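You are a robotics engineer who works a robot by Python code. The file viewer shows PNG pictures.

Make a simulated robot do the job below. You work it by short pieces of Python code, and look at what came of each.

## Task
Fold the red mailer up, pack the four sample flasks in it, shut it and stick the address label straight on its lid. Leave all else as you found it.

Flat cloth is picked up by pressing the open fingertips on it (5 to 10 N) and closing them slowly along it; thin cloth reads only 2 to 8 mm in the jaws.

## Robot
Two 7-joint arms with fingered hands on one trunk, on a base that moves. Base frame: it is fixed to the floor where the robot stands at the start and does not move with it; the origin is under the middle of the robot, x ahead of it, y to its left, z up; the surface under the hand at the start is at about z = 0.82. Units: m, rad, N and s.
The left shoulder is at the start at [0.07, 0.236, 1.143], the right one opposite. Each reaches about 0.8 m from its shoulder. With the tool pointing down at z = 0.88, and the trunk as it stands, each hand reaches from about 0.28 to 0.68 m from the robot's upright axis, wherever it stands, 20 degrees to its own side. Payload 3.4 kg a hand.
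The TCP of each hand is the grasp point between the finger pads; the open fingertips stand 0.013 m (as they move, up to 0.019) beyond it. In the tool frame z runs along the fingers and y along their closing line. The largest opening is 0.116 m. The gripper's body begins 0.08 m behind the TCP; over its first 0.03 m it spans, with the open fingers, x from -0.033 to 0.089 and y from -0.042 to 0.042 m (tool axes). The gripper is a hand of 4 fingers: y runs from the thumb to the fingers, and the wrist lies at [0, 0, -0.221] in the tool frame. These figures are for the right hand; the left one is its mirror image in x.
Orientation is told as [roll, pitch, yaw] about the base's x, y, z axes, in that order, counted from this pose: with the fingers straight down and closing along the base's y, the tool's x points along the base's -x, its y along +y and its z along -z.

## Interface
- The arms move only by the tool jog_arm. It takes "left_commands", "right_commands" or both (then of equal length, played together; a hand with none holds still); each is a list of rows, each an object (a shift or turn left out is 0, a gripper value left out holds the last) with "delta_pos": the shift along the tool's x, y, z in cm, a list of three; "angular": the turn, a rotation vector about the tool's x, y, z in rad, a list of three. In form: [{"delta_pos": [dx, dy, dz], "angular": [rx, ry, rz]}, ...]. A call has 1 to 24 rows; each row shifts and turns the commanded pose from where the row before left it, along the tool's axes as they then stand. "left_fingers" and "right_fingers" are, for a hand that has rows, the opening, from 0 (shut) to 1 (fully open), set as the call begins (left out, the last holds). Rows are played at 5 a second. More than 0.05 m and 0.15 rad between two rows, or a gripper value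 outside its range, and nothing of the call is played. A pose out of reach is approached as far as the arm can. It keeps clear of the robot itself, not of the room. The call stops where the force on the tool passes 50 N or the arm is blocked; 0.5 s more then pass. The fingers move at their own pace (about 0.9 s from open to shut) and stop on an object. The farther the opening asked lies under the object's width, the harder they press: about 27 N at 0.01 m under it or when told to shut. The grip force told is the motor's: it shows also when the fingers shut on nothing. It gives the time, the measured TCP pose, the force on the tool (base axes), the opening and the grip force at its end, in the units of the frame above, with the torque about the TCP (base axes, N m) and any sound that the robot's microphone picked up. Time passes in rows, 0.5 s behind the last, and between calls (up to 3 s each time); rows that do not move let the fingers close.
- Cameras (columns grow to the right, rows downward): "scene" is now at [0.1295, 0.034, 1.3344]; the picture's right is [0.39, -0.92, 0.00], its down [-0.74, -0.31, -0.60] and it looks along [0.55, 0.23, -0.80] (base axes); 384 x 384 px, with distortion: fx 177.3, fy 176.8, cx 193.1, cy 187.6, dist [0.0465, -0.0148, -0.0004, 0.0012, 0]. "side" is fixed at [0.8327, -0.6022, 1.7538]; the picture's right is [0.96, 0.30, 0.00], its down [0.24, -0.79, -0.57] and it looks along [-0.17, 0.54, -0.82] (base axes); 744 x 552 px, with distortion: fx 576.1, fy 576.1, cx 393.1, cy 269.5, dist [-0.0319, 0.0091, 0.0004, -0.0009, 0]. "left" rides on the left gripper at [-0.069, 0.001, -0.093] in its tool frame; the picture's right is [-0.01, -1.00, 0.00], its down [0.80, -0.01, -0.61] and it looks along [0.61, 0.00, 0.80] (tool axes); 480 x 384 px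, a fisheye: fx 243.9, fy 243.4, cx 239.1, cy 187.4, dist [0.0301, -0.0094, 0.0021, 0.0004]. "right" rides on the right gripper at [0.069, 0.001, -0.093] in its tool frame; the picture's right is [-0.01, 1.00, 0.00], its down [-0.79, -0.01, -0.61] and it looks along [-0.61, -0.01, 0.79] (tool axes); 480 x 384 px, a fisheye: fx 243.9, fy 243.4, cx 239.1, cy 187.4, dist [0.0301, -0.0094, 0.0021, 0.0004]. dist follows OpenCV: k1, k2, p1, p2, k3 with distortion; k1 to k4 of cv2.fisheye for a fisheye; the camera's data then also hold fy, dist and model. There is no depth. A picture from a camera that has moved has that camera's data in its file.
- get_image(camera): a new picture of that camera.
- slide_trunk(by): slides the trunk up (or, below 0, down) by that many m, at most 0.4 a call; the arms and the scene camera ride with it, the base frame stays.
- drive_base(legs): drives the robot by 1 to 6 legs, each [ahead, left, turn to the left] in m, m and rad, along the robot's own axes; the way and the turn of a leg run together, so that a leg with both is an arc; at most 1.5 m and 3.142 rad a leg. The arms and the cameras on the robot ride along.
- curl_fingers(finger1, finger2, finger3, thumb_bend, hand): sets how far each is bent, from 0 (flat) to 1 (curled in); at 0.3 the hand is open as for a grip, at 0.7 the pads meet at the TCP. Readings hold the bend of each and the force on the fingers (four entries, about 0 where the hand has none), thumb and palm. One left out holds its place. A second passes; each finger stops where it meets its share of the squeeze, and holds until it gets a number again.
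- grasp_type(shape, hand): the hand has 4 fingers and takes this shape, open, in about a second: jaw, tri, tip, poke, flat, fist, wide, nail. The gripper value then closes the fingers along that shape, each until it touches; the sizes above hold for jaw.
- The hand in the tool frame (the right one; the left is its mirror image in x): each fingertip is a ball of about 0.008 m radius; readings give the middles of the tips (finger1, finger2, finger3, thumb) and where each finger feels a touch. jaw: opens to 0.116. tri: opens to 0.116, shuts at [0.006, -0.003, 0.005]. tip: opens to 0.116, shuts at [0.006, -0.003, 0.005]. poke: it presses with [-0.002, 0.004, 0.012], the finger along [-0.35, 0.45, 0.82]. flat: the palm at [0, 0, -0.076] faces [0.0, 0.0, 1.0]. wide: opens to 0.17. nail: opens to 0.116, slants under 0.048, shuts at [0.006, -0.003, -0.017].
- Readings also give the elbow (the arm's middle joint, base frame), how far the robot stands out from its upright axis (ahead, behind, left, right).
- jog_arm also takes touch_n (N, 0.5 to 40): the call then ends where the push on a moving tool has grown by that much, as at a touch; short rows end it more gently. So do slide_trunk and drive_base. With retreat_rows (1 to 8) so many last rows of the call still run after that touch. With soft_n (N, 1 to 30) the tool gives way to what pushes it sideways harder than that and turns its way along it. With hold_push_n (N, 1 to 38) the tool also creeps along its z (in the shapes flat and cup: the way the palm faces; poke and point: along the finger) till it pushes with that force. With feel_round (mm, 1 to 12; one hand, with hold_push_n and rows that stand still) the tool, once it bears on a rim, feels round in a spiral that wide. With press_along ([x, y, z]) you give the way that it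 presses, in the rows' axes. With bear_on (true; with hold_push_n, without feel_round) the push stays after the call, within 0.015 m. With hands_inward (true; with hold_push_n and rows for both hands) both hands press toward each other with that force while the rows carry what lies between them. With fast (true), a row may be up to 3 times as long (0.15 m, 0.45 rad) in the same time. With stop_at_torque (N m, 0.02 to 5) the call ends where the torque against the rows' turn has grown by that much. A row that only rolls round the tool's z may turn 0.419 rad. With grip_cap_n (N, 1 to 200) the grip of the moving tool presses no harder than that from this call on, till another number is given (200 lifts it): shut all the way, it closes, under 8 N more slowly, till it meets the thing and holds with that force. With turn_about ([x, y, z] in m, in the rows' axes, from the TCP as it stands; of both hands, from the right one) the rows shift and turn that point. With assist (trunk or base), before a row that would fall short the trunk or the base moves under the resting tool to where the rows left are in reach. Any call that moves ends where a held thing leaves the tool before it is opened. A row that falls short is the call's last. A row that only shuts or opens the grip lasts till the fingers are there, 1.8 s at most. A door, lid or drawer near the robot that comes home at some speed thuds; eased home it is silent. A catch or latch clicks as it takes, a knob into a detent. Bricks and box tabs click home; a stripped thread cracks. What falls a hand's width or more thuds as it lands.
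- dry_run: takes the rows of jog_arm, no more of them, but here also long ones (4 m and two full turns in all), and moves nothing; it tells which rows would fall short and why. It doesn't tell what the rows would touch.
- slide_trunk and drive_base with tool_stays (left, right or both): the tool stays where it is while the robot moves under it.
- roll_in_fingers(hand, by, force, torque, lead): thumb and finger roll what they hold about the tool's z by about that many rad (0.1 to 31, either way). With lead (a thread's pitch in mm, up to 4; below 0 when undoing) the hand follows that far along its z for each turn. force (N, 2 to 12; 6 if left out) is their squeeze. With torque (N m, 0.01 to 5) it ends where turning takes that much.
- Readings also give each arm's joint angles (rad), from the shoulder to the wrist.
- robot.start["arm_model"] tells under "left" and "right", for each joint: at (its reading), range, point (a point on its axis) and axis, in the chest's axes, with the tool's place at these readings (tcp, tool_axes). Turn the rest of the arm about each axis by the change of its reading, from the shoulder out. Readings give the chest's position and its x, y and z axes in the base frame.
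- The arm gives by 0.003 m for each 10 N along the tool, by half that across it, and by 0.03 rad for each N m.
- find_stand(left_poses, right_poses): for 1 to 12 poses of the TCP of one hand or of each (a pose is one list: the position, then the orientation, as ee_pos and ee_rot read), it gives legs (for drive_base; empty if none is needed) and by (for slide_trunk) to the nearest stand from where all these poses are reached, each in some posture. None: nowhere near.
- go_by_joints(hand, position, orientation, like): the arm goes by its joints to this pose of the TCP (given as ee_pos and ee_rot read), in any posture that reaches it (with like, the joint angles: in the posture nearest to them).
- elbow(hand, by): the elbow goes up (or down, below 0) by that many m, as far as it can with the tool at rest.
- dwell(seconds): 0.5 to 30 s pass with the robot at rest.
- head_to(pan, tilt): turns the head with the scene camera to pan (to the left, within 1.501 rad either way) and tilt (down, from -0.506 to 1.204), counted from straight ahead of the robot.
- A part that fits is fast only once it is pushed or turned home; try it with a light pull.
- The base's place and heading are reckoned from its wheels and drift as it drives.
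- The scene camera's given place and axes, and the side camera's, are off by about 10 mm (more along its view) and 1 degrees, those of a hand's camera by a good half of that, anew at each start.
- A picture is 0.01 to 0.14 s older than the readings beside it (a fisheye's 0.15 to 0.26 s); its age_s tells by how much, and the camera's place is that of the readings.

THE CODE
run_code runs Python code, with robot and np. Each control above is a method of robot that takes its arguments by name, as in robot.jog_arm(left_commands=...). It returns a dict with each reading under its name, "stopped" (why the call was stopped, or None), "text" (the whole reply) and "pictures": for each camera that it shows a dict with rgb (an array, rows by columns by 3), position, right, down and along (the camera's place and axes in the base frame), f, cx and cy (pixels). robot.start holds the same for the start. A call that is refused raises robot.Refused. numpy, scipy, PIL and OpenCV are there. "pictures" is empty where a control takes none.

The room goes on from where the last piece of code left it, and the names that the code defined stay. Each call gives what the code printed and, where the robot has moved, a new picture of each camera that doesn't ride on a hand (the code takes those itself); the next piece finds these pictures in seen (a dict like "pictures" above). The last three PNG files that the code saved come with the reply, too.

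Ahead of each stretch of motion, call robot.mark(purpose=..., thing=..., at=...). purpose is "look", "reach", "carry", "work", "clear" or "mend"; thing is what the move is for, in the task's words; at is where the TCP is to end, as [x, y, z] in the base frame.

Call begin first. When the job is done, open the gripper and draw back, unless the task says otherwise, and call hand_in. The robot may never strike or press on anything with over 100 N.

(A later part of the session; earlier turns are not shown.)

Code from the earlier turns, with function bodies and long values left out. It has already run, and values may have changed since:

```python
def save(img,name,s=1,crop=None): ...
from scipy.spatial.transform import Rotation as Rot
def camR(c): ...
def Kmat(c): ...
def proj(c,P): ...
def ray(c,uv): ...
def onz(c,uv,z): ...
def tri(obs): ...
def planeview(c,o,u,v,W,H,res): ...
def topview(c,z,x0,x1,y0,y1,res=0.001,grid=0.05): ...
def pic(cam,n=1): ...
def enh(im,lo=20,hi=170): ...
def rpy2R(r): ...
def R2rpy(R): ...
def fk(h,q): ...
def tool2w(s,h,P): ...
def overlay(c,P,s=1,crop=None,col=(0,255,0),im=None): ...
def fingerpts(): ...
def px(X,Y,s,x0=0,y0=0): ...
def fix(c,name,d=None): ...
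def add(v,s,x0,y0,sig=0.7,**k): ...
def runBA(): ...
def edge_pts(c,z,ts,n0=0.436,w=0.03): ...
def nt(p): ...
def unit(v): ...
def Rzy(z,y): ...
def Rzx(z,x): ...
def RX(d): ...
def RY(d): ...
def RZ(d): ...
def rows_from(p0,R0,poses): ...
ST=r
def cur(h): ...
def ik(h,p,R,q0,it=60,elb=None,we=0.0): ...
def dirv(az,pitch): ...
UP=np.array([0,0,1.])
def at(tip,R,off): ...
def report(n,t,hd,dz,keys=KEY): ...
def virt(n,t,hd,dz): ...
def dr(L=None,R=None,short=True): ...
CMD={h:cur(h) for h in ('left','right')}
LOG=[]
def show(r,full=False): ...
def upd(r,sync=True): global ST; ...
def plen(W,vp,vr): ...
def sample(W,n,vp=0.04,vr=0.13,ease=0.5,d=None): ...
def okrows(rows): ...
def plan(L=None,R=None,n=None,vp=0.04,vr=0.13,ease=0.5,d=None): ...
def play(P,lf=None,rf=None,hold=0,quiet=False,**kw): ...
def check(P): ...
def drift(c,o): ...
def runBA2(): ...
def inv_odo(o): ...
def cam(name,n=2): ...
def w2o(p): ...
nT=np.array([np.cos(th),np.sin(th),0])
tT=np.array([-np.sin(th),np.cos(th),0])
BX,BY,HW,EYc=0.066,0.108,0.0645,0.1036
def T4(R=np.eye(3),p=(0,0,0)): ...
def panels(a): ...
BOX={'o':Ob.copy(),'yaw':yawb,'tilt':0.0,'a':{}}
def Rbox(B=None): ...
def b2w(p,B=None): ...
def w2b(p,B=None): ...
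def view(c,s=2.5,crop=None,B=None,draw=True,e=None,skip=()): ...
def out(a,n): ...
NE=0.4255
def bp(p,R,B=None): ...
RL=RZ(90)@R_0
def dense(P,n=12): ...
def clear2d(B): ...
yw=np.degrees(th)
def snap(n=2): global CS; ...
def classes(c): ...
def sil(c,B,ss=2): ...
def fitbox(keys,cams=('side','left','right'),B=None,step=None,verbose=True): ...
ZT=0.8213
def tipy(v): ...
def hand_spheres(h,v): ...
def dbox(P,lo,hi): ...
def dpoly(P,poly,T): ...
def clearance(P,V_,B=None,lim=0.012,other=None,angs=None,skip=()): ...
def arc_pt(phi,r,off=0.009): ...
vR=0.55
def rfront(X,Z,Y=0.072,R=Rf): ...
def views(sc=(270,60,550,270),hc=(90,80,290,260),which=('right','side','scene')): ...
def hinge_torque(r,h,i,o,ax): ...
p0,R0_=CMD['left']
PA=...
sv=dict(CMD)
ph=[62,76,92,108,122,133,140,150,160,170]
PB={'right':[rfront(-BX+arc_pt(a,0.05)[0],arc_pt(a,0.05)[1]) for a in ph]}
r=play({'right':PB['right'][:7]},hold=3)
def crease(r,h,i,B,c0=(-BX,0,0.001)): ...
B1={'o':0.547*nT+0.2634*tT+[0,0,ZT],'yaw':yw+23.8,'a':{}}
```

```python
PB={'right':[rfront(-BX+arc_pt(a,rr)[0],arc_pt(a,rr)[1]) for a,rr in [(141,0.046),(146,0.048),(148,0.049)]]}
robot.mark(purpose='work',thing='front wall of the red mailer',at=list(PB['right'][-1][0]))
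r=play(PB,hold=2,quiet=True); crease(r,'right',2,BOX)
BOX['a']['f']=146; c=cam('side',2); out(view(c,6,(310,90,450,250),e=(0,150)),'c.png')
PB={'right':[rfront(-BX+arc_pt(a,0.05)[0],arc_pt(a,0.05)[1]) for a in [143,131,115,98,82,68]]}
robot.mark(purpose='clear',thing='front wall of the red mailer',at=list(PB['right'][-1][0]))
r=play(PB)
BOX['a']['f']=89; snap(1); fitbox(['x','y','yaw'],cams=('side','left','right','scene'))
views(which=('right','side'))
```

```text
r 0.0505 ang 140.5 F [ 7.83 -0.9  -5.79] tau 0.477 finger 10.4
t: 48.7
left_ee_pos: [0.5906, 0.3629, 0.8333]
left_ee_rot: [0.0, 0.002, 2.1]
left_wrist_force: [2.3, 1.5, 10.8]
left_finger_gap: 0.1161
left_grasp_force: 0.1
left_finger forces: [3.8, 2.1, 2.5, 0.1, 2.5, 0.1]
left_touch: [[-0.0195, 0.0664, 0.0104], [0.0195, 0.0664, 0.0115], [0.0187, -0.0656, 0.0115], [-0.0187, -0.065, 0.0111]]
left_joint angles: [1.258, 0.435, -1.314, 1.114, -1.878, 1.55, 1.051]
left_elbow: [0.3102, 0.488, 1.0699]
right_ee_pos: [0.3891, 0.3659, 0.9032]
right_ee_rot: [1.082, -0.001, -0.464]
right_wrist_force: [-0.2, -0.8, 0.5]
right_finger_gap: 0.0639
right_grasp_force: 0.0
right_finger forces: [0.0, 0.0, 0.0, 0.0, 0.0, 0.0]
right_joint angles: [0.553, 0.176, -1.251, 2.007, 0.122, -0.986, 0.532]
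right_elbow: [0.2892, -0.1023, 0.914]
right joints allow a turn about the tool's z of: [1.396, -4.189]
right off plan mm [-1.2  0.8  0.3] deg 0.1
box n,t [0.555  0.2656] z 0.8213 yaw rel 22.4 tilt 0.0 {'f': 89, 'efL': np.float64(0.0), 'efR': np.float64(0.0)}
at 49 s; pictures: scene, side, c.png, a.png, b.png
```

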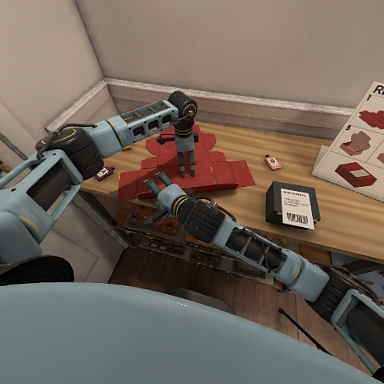

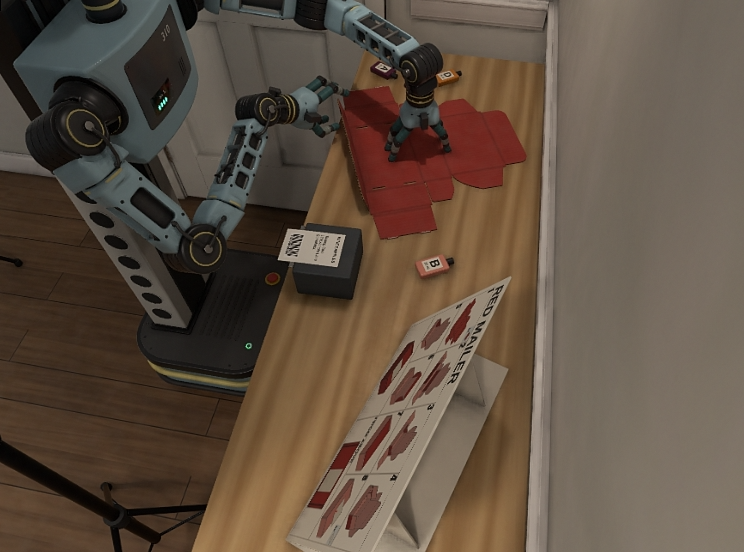

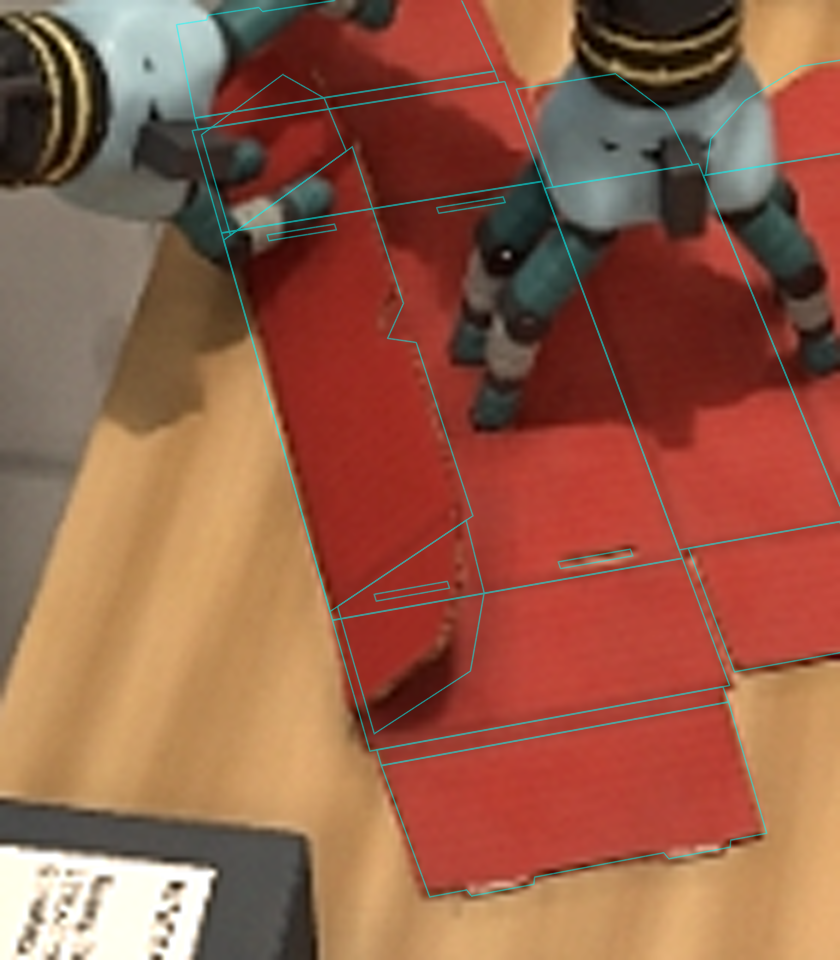

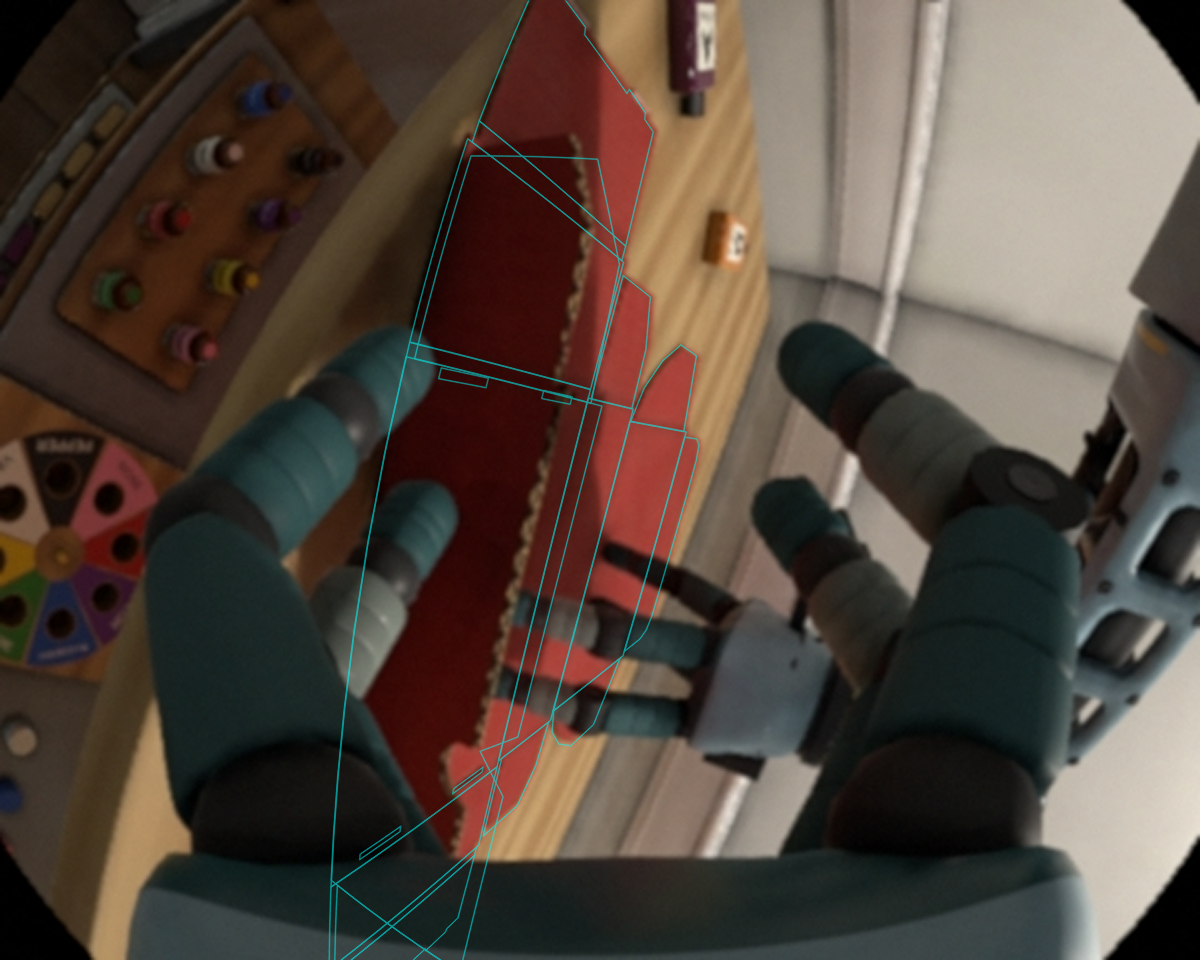

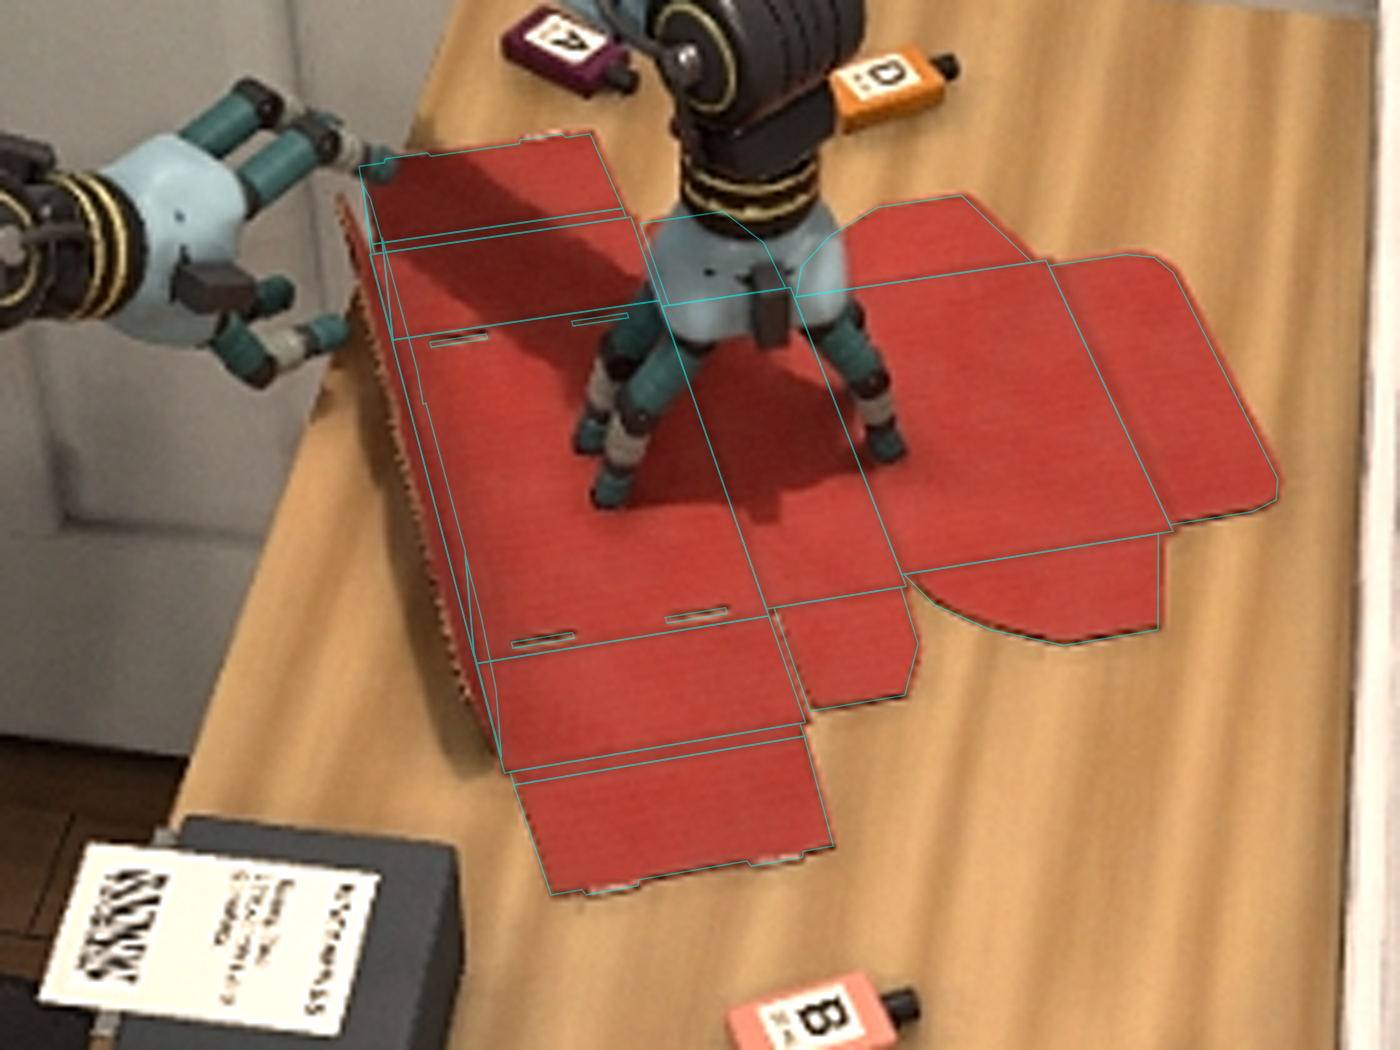

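```python
BOX['a']['f']=77
out(view(CS['right'],e=(0,200)),'a.png')
end={'o':(NE+0.036)*nT+0.256*tT+[0,0,ZT],'yaw':yw,'a':{'f':77}}
vS=0.38
def rroll(roll,az=92,pitch=22): 
    R=Rzy(dirv(az,pitch),UP); return R@RZ(-roll)
print(rroll(90).round(2))
NT=[0.019,-tipy(vS),0.005]
pre=bp(*at([0.118,-0.20,0.06],rroll(0,92,26),NT),end)
p0,R0_=CMD['left']
Wr=[rfront(-0.125,0.075,0.0,Rzy(dirv(40,30),UP)),bp(*at([-0.03,-0.14,0.125],rroll(0,75,30),NT),end),pre]
Wl=[(p0+[0,0,0.05],R0_),bp([0.03,0,0.09],RL),bp([-0.05,0,0.092],RL)]
PA=plan(Wl,Wr,d=[0.3,0.4,0.3]); check(PA); clearance(PA,{'left':[1,0.8,0.6,0.45],'right':[0.55,vS]})
```

```text
[[ 0.01 -1.   -0.03]
 [-0.37 -0.03  0.93]
 [-0.93  0.   -0.37]]
12 rows: every row is in reach
{'l table:f+ctip': (0.0097, 0), 'l table:f-ctip': (0.0097, 0), 'l table:f+otip': (0.0097, 0), 'l table:f-otip': (0.0097, 0), 'l base:f+ctip': (0.0077, 0), 'l base:f+otip': (0.0077, 0), 'l b:f-ctip': (0.0118, 0), 'l lid:f-ctip': (0.0077, 0), 'l lid:f-otip': (0.0077, 0), 'hands': (0.1015, 9, 'f+oprox', 'f+ctip'), 'r printer:f-cprox': (0.0092, 11)}
at 49 s; pictures: scene, side, a.png
```

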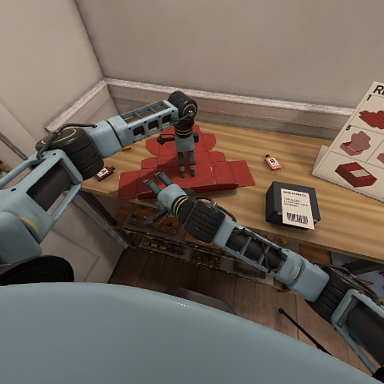

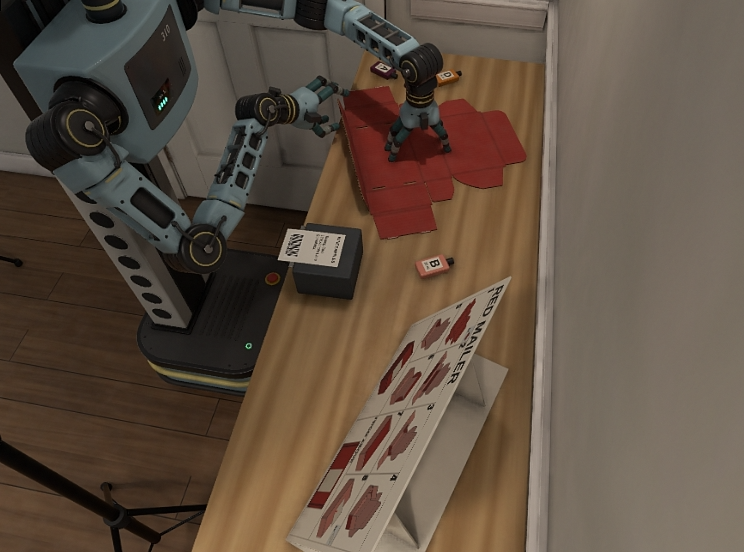

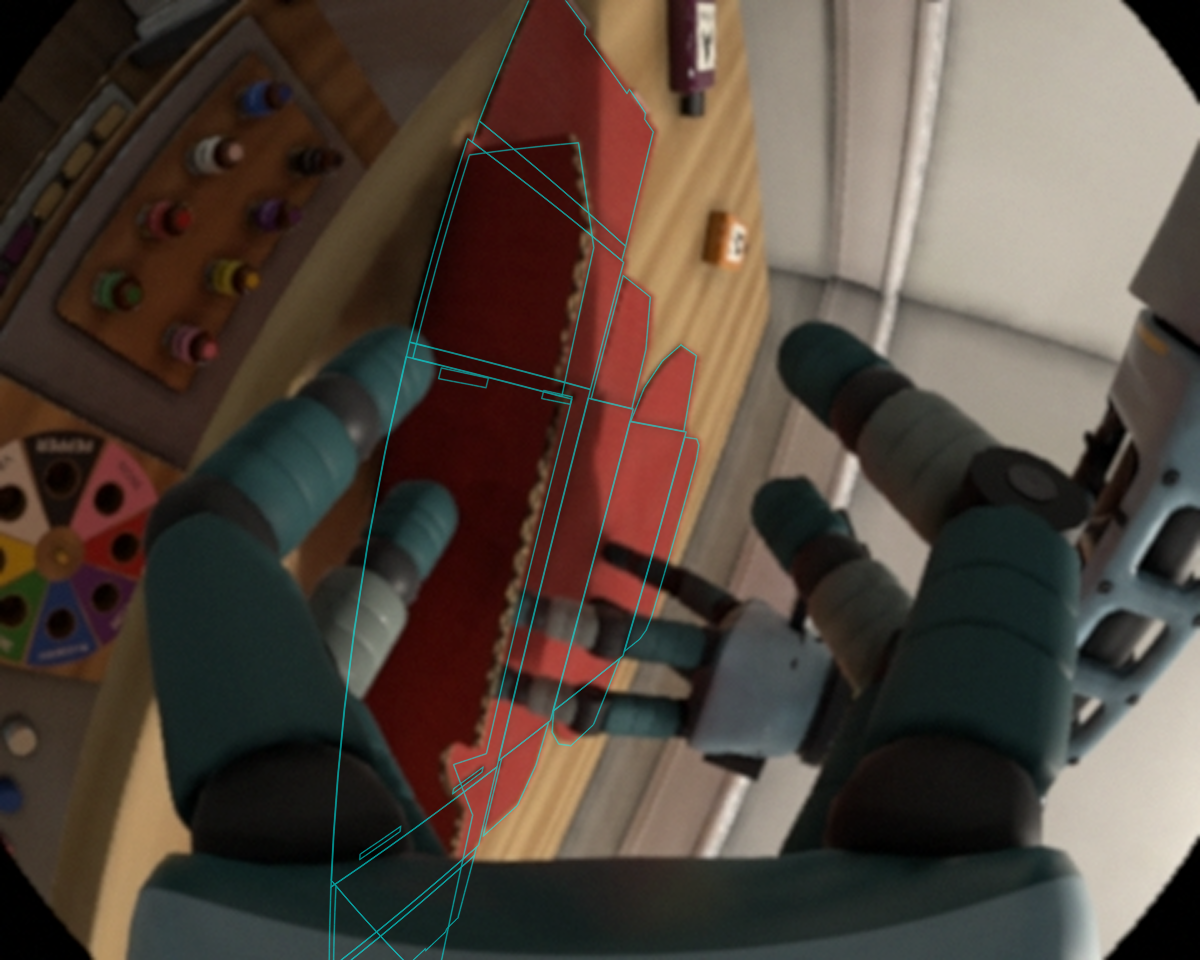

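```python
BOX['a']['f']=75; end['a']['f']=75
pre=bp(*at([0.135,-0.21,0.085],rroll(0,92,26),NT),end)
Wr=[rfront(-0.125,0.075,0.0,Rzy(dirv(40,30),UP)),bp(*at([-0.03,-0.14,0.13],rroll(0,75,30),NT),end),pre]
Wl=[(p0+[0,0,0.045],R0_),bp([0.02,0,0.088],RL),bp([-0.068,0,0.088],RL)]
PA=plan(Wl,Wr,d=[0.3,0.4,0.3],n=13); check(PA); clearance(PA,{'left':[1,0.8,0.6,0.4],'right':[0.55,vS]})
robot.mark(purpose='reach',thing='front wall of the red mailer',at=list(b2w([-0.075,0,0.04])))
r=play(PA,lf=0.4,rf=vS,quiet=True)
PA=plan([bp([-0.075,0,0.039],RL)],n=4); clearance(PA,{'left':0.4,'right':vS},lim=0.006)
r=play(PA,quiet=True)
r=play({'left':[CMD['left']]*2},lf=0.0)
print(r['left_fingertips'],r['right_fingertips'])
snap(1); fitbox(['x','y','yaw'],cams=('side','left','right','scene')); views(which=('left','side','right'))
```

```text
13 rows: every row is in reach
{'l table:f+ctip': (0.0076, 0), 'l table:f-ctip': (0.0076, 0), 'l table:f+otip': (0.0076, 0), 'l table:f-otip': (0.0076, 0), 'l base:f+ctip': (0.0056, 0), 'l base:f+otip': (0.0056, 0), 'l b:f-ctip': (0.0101, 0), 'l b:f-otip': (0.0107, 0), 'l lid:f-ctip': (0.0056, 0), 'l lid:f-otip': (0.0056, 0), 'hands': (0.1028, 9, 'palm', 'f+otip'), 'r f:f-otip': (0.0118, 1), 'l f:f+ctip': (0.0102, 11), 'l f:f+otip': (0.0102, 11)}
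{'hands': (0.137, 3, 'lug', 'f+ctip')}
t: 56.5
left_ee_pos: [0.4542, 0.2945, 0.8566]
left_ee_rot: [0.0, 0.002, 2.078]
left_wrist_force: [-0.7, -0.6, -0.5]
left_mean force: [0.0, 0.07, 0.1]
left_finger_gap: 0.0
left_grasp_force: 26.8
left_finger forces: [24.2, 23.3, 23.0, 0.0, 24.8, 0.0]
left_touch: [[-0.0186, 0.0043, 0.003], [0.0198, 0.0046, 0.0025], [0.0189, 0.0003, 0.0045], [-0.0186, 0.002, 0.0057]]
left_joint angles: [1.168, 0.661, -1.316, 1.878, -1.874, 1.66, 1.546]
left_elbow: [0.2736, 0.5423, 1.056]
right_ee_pos: [0.6024, 0.1284, 0.9372]
right_ee_rot: [1.118, 0.005, 0.157]
right_wrist_force: [-0.3, -0.3, 0.7]
right_mean force: [-0.14, -0.05, -0.02]
right_finger_gap: 0.0445
right_grasp_force: 0.1
right_finger forces: [0.1, 0.0, 0.0, 0.0, 0.0, 0.0]
right_joint angles: [0.96, 0.571, -0.857, 1.197, 2.03, -1.286, -1.304]
right_elbow: [0.3612, -0.2038, 1.02]
left joints allow a turn about the tool's z of: [4.538, -1.571]
left off plan mm [ 0.7  0.7 -3.7] deg 0.3
[[-0.0195, 0.0091, 0.0043], [0.0183, 0.0086, 0.0042], [0.0192, -0.0042, 0.004], [-0.0186, -0.0038, 0.0031]] [[0.0191, 0.0306, 0.004], [-0.0183, 0.0299, 0.004], [-0.0189, -0.0302, 0.006], [0.0191, -0.0297, 0.0043]]
box n,t [0.552  0.2653] z 0.8213 yaw rel 22.4 tilt 0.0 {'f': 75, 'efL': np.float64(0.0), 'efR': np.float64(0.0)}
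at 56 s; pictures: scene, side, a.png, b.png, c.png
```

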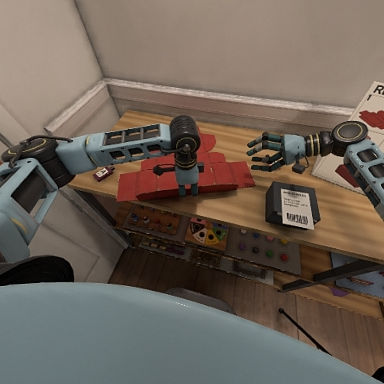

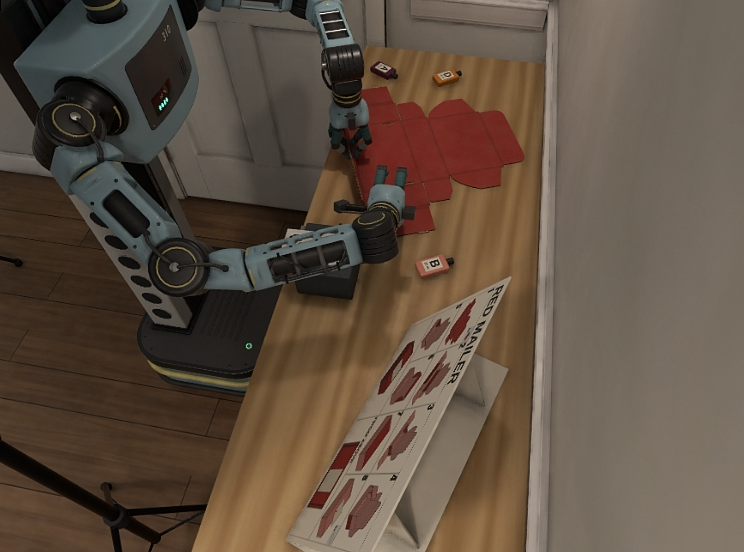

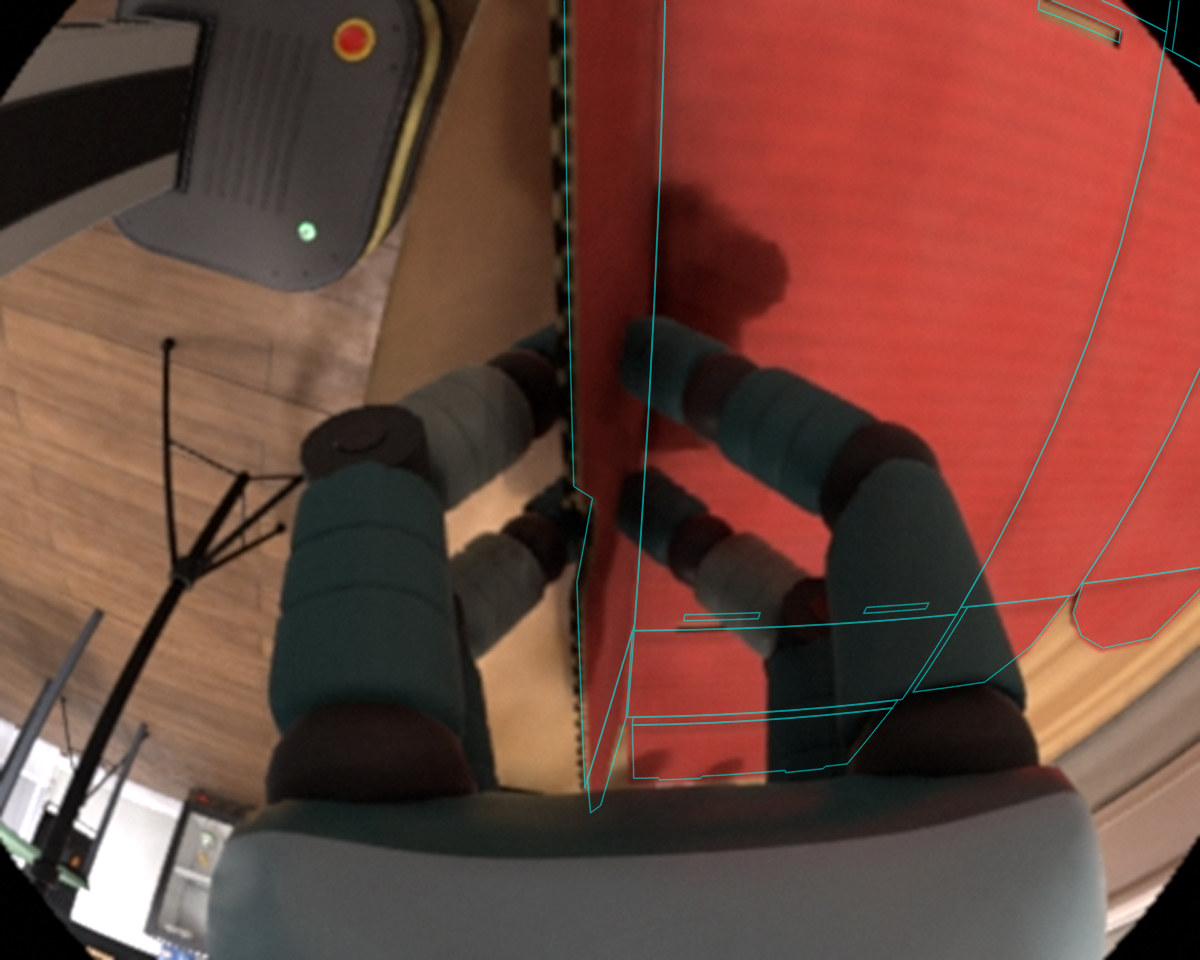

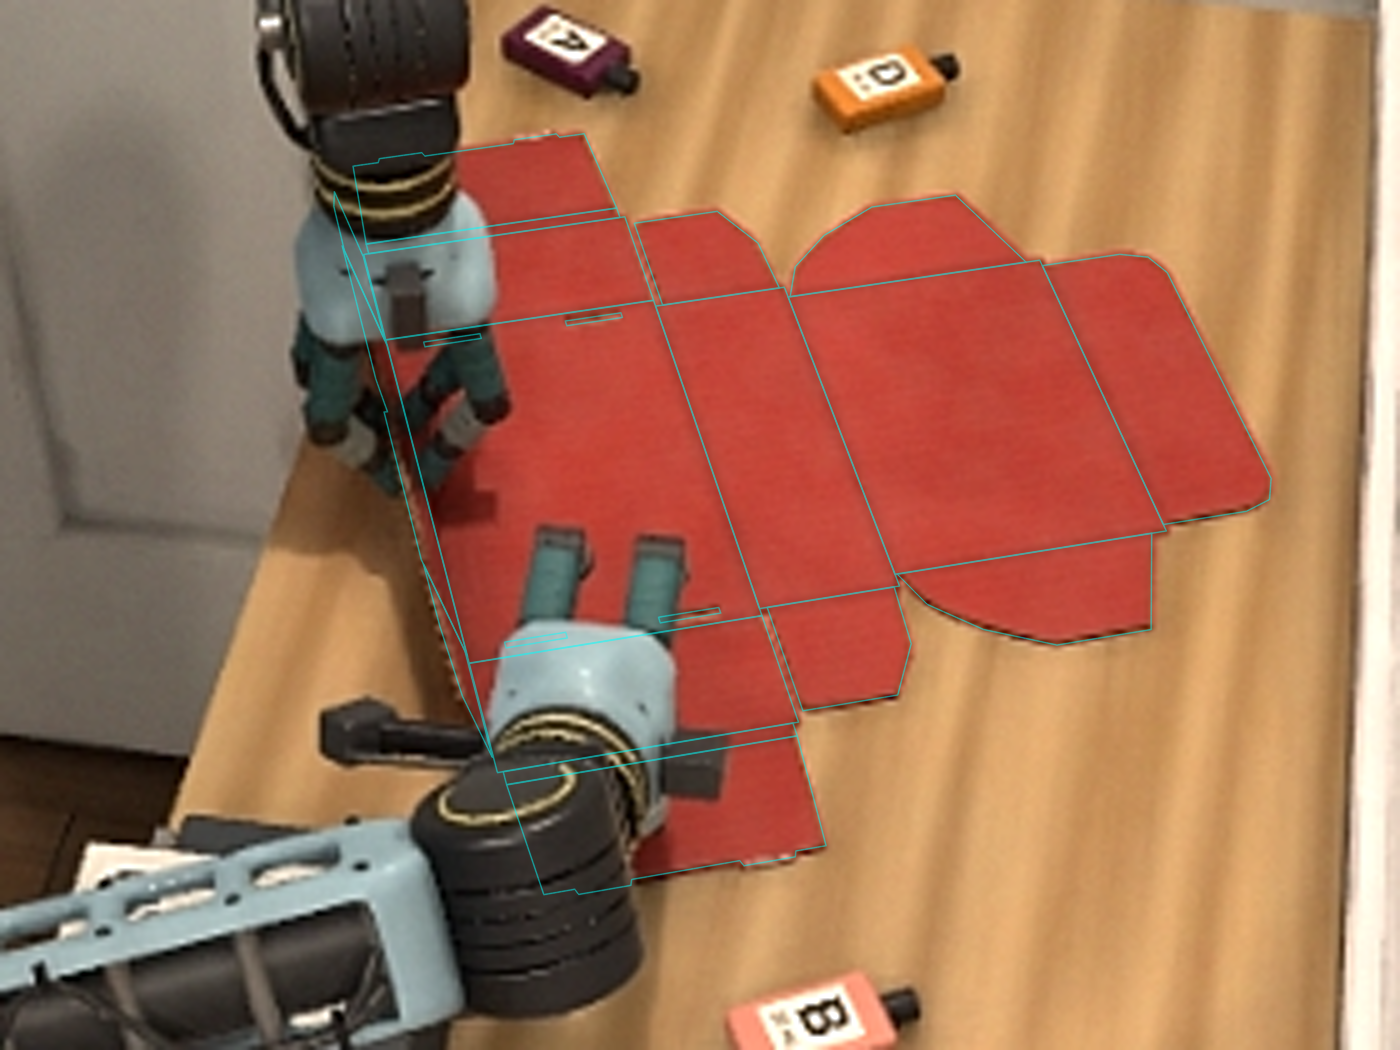

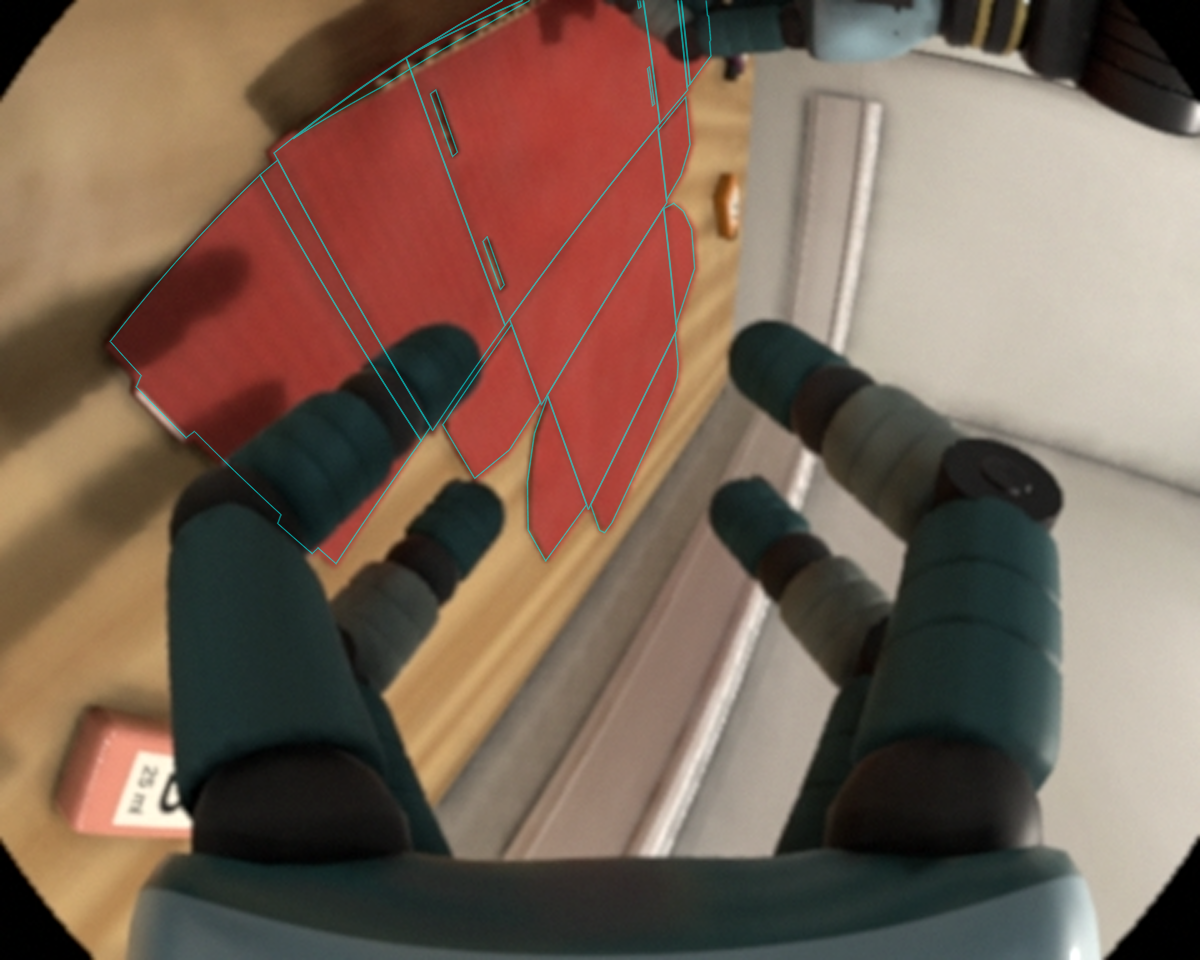

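```python
def sync(hs=('left','right')):
    for h in hs:
        p,R=cur(h); F=np.array(ST.get(h+'_mean force',ST[h+'_wrist_force'])); Ft=R.T@F
        if np.linalg.norm(F)<1.5: Ft=Ft*0
        e=p-R@(Ft*[0.00015,0.00015,0.0003])
        if np.linalg.norm(e-CMD[h][0])>0.0018: CMD[h]=(e,CMD[h][1])
        if np.linalg.norm(F)<1.5 and Rot.from_matrix(R.T@CMD[h][1]).magnitude()>0.012: CMD[h]=(CMD[h][0],R)
sync()
grip=(w2b(CMD['left'][0]),Rbox().T@CMD['left'][1]); print(grip[0])
m1={'o':0.515*nT+0.257*tT+[0,0,ZT+0.0005],'yaw':yw+11,'a':{'f':75}}
P=plan([bp(*grip,m1),bp(*grip,end)],n=10)
for p,R in P['left'][1::2]:
    Rb=R@grip[1].T; print(clear2d({'o':p-Rb@grip[0],'yaw':np.degrees(np.arctan2(Rb[1,0],Rb[0,0])),'a':{}}))
if check(P):
    robot.mark(purpose='carry',thing='red mailer blank',at=list(P['left'][-1][0]))
    r=play(P)
    BOX.update(o=end['o'].copy(),yaw=yw); snap(1); fitbox(['x','y','yaw'],cams=('side','left','right','scene')); views(which=('left','side','right'))
```

```text
[-0.0711534  -0.00049672  0.0353    ]
({'A': 0.021, 'D': 0.061, 'B': 0.078, 'P': 0.034}, 0.867)
({'A': 0.023, 'D': 0.076, 'B': 0.082, 'P': 0.03}, 0.852)
({'A': 0.026, 'D': 0.092, 'B': 0.097, 'P': 0.028}, 0.829)
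({'A': 0.03, 'D': 0.106, 'B': 0.128, 'P': 0.031}, 0.801)
({'A': 0.034, 'D': 0.116, 'B': 0.118, 'P': 0.032}, 0.778)
10 rows: every row is in reach
t: 59.0
left_ee_pos: [0.3569, 0.3022, 0.8558]
left_ee_rot: [-0.003, 0.002, 1.687]
left_wrist_force: [0.5, 0.3, -0.7]
left_finger_gap: 0.0
left_grasp_force: 26.9
left_finger forces: [25.3, 24.2, 25.0, 0.1, 24.7, 0.0]
left_touch: [[-0.0193, 0.0041, 0.003], [0.0186, 0.0039, 0.0024], [0.0201, 0.0002, 0.0051], [-0.0181, 0.0012, 0.0046]]
left_joint angles: [1.112, 0.864, -1.354, 2.283, -1.888, 1.651, 1.365]
left_elbow: [0.2325, 0.5792, 1.0625]
right_ee_pos: [0.6023, 0.1285, 0.9372]
right_ee_rot: [1.114, 0.003, 0.158]
right_wrist_force: [0.1, -0.2, -0.7]
right_finger_gap: 0.0445
right_grasp_force: 0.2
right_finger forces: [0.0, 0.0, 0.0, 0.0, 0.1, 0.1]
right_joint angles: [0.96, 0.569, -0.857, 1.194, 2.03, -1.286, -1.306]
right_elbow: [0.3612, -0.2038, 1.02]
left joints allow a turn about the tool's z of: [4.363, -1.745]
left off plan mm [ 0.2  1.5 -0.8] deg 0.3
box n,t [0.4634 0.2564] z 0.8213 yaw rel 0.4 tilt 0.0 {'f': 75, 'efL': np.float64(0.0), 'efR': np.float64(0.0)}
at 59 s; pictures: scene, side, a.png, b.png, c.png
```

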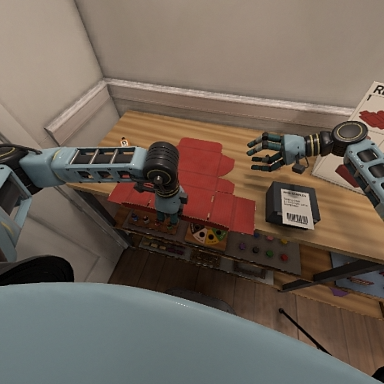

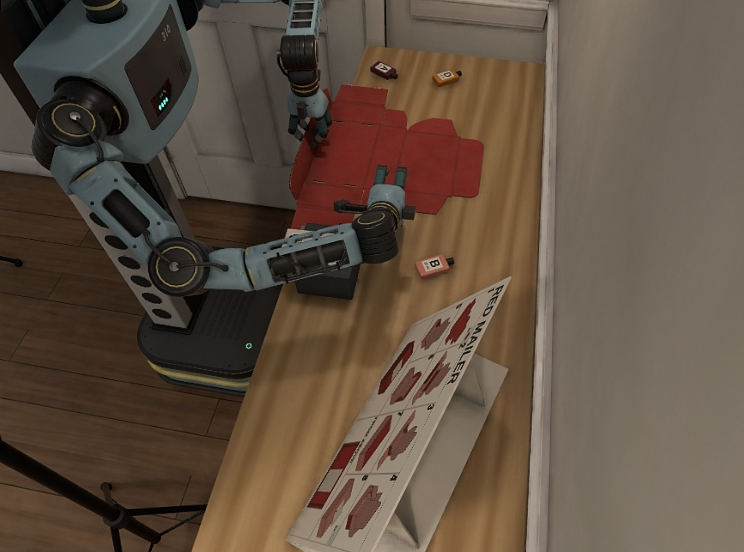

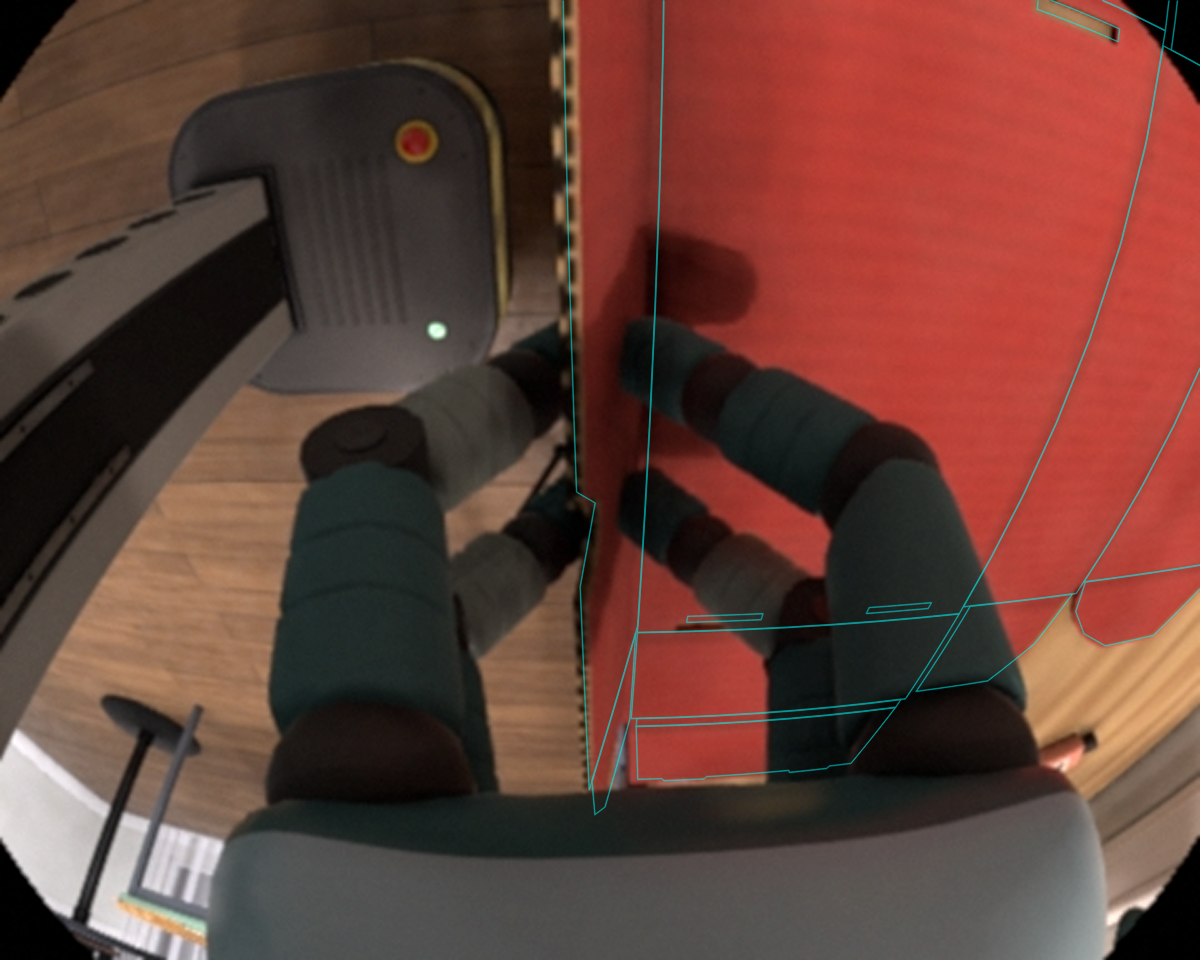

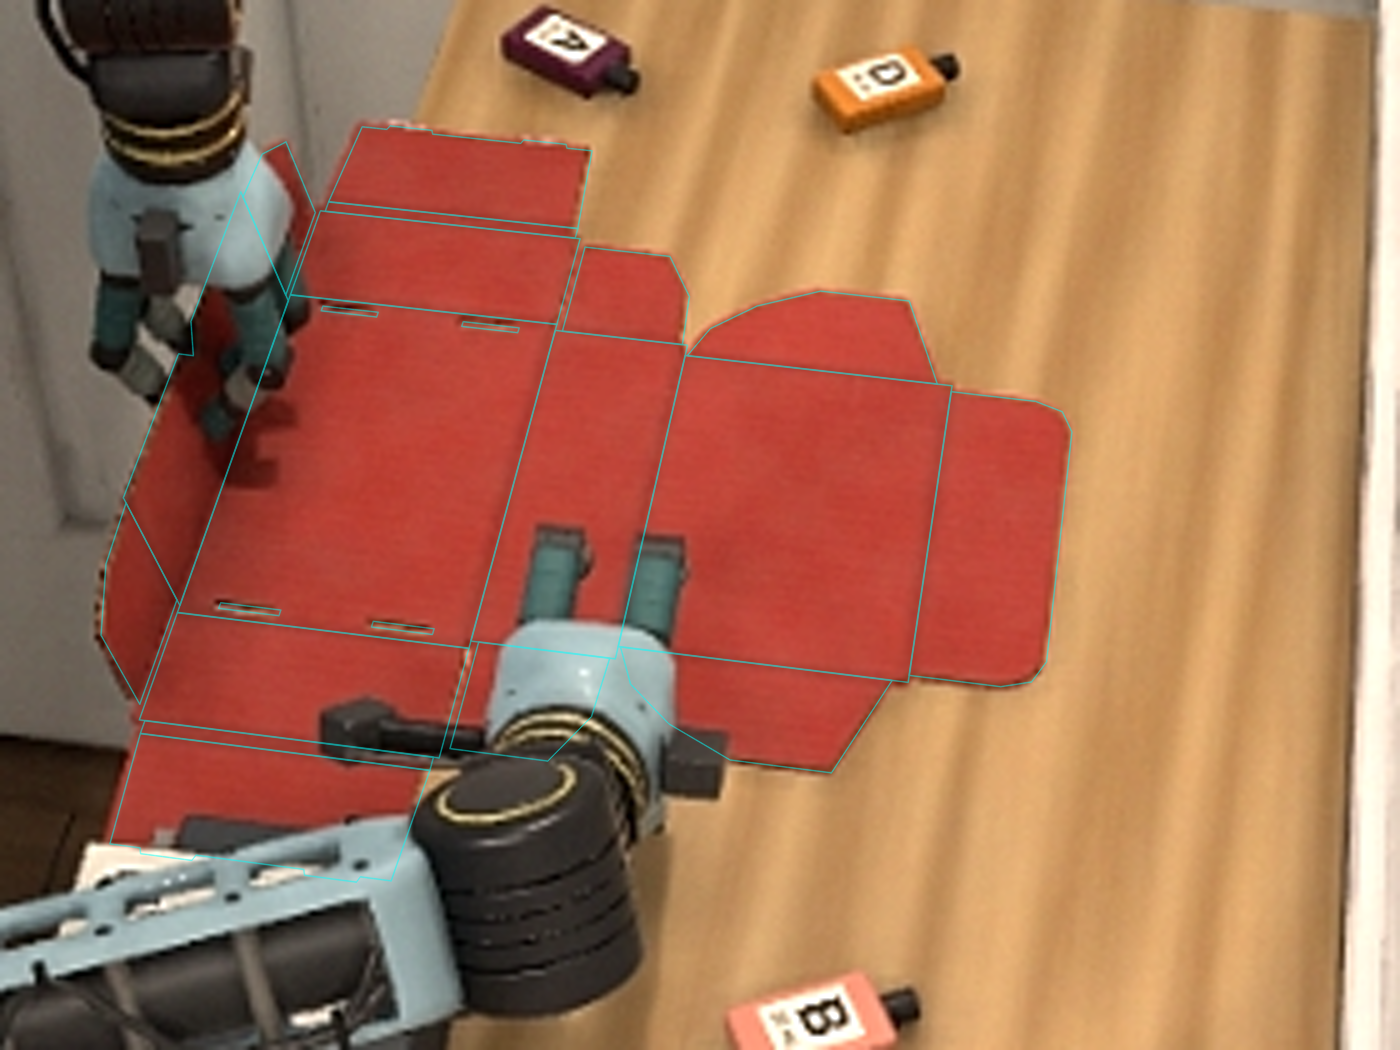

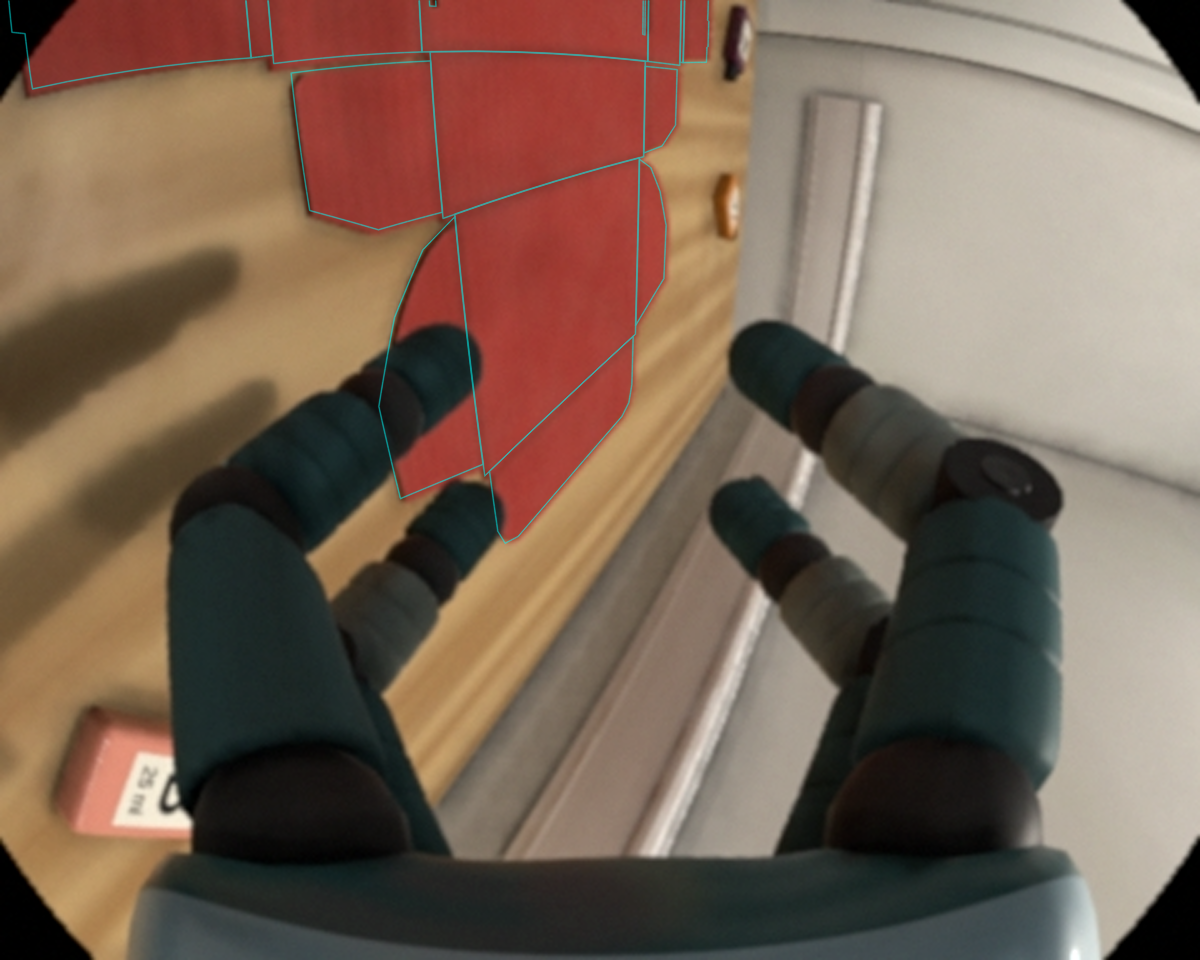

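```python
sync()
FLAT={'o':BOX['o'].copy(),'yaw':BOX['yaw'],'tilt':0.0,'a':dict(BOX['a'])}
def tilted(deg):
    e=NE-FLAT['o']@nT; piv=b2w([e,0,0],FLAT); B=dict(FLAT,tilt=deg); B['o']=piv-Rbox(B)@[e,0,0]; B['a']=dict(FLAT['a']); return B
grip=(w2b(CMD['left'][0]),Rbox().T@CMD['left'][1])
def rock(deg): B=tilted(deg); return b2w(grip[0],B)+nT*0.002*deg/20, Rbox(tilted(deg*0.5))@grip[1]
ent=bp(*at([0.128,-0.185,0.028],rroll(0,92,23),NT),FLAT)
P=plan([rock(10),rock(20)],[bp(*at([0.136,-0.195,0.055],rroll(0,92,25),NT),FLAT),ent],n=7)
clearance(P,{'left':0,'right':vS},skip=('f',))
if check(P):
    robot.mark(purpose='work',thing='red mailer blank, rocked to lift its lid',at=list(P['left'][-1][0]))
    r=play(P)
    BOX.update(tilted(19)); BOX['a'].update(b=-9,lid=-5); snap(1); fitbox(['x','z','tilt','b','lid','yaw','y'],cams=('side','left','right','scene')); views(which=('scene','side','right'))
```

```text
{'hands': (0.2048, 6, 'f-omid', 'f+ctip'), 'l base:f-ctip': (0.0087, 6), 'l base:f-otip': (0.0088, 6), 'r printer:cam': (0.0045, 6), 'r table:f-cmid': (0.0117, 6), 'r table:f-omid': (0.0117, 6)}
7 rows: every row is in reach
t: 60.9
left_ee_pos: [0.3489, 0.3006, 0.8437]
left_ee_rot: [-0.173, 0.003, 1.687]
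left_wrist_force: [0.2, 0.5, 4.5]
left_finger_gap: 0.0
left_grasp_force: 26.9
left_finger forces: [25.6, 25.4, 26.3, 0.0, 26.3, 0.1]
left_touch: [[-0.0191, 0.0044, 0.0032], [0.0188, 0.0039, 0.0023], [0.0184, -0.0003, 0.0047], [-0.0192, 0.0011, 0.0041]]
left_joint angles: [1.068, 0.909, -1.426, 2.428, -2.14, 1.613, 1.468]
left_elbow: [0.22, 0.5891, 1.0548]
right_ee_pos: [0.5988, 0.1556, 0.8769]
right_ee_rot: [1.17, -0.001, 0.166]
right_wrist_force: [0.0, -0.1, 0.0]
right_finger_gap: 0.0445
right_grasp_force: 0.2
right_finger forces: [0.0, 0.1, 0.0, 0.0, 0.0, 0.0]
right_joint angles: [0.89, 0.459, -0.887, 1.038, 2.059, -1.237, -1.485]
right_elbow: [0.356, -0.175, 0.9964]
left joints allow a turn about the tool's z of: [4.712, -1.92]
right joints allow a turn about the tool's z of: [4.712, -1.571]
left off plan mm [0.1 1.  1.3] deg 0.4
right off plan mm [ 1.4  2.2 -2. ] deg 0.2
box n,t [0.4577 0.2564] z 0.8313 yaw rel 0.1 tilt 20.0 {'f': 75, 'efL': np.float64(0.0), 'efR': np.float64(0.0), 'b': np.float64(-9.0), 'lid': np.float64(5.4)}
at 61 s; pictures: scene, side, a.png, b.png, c.png
```

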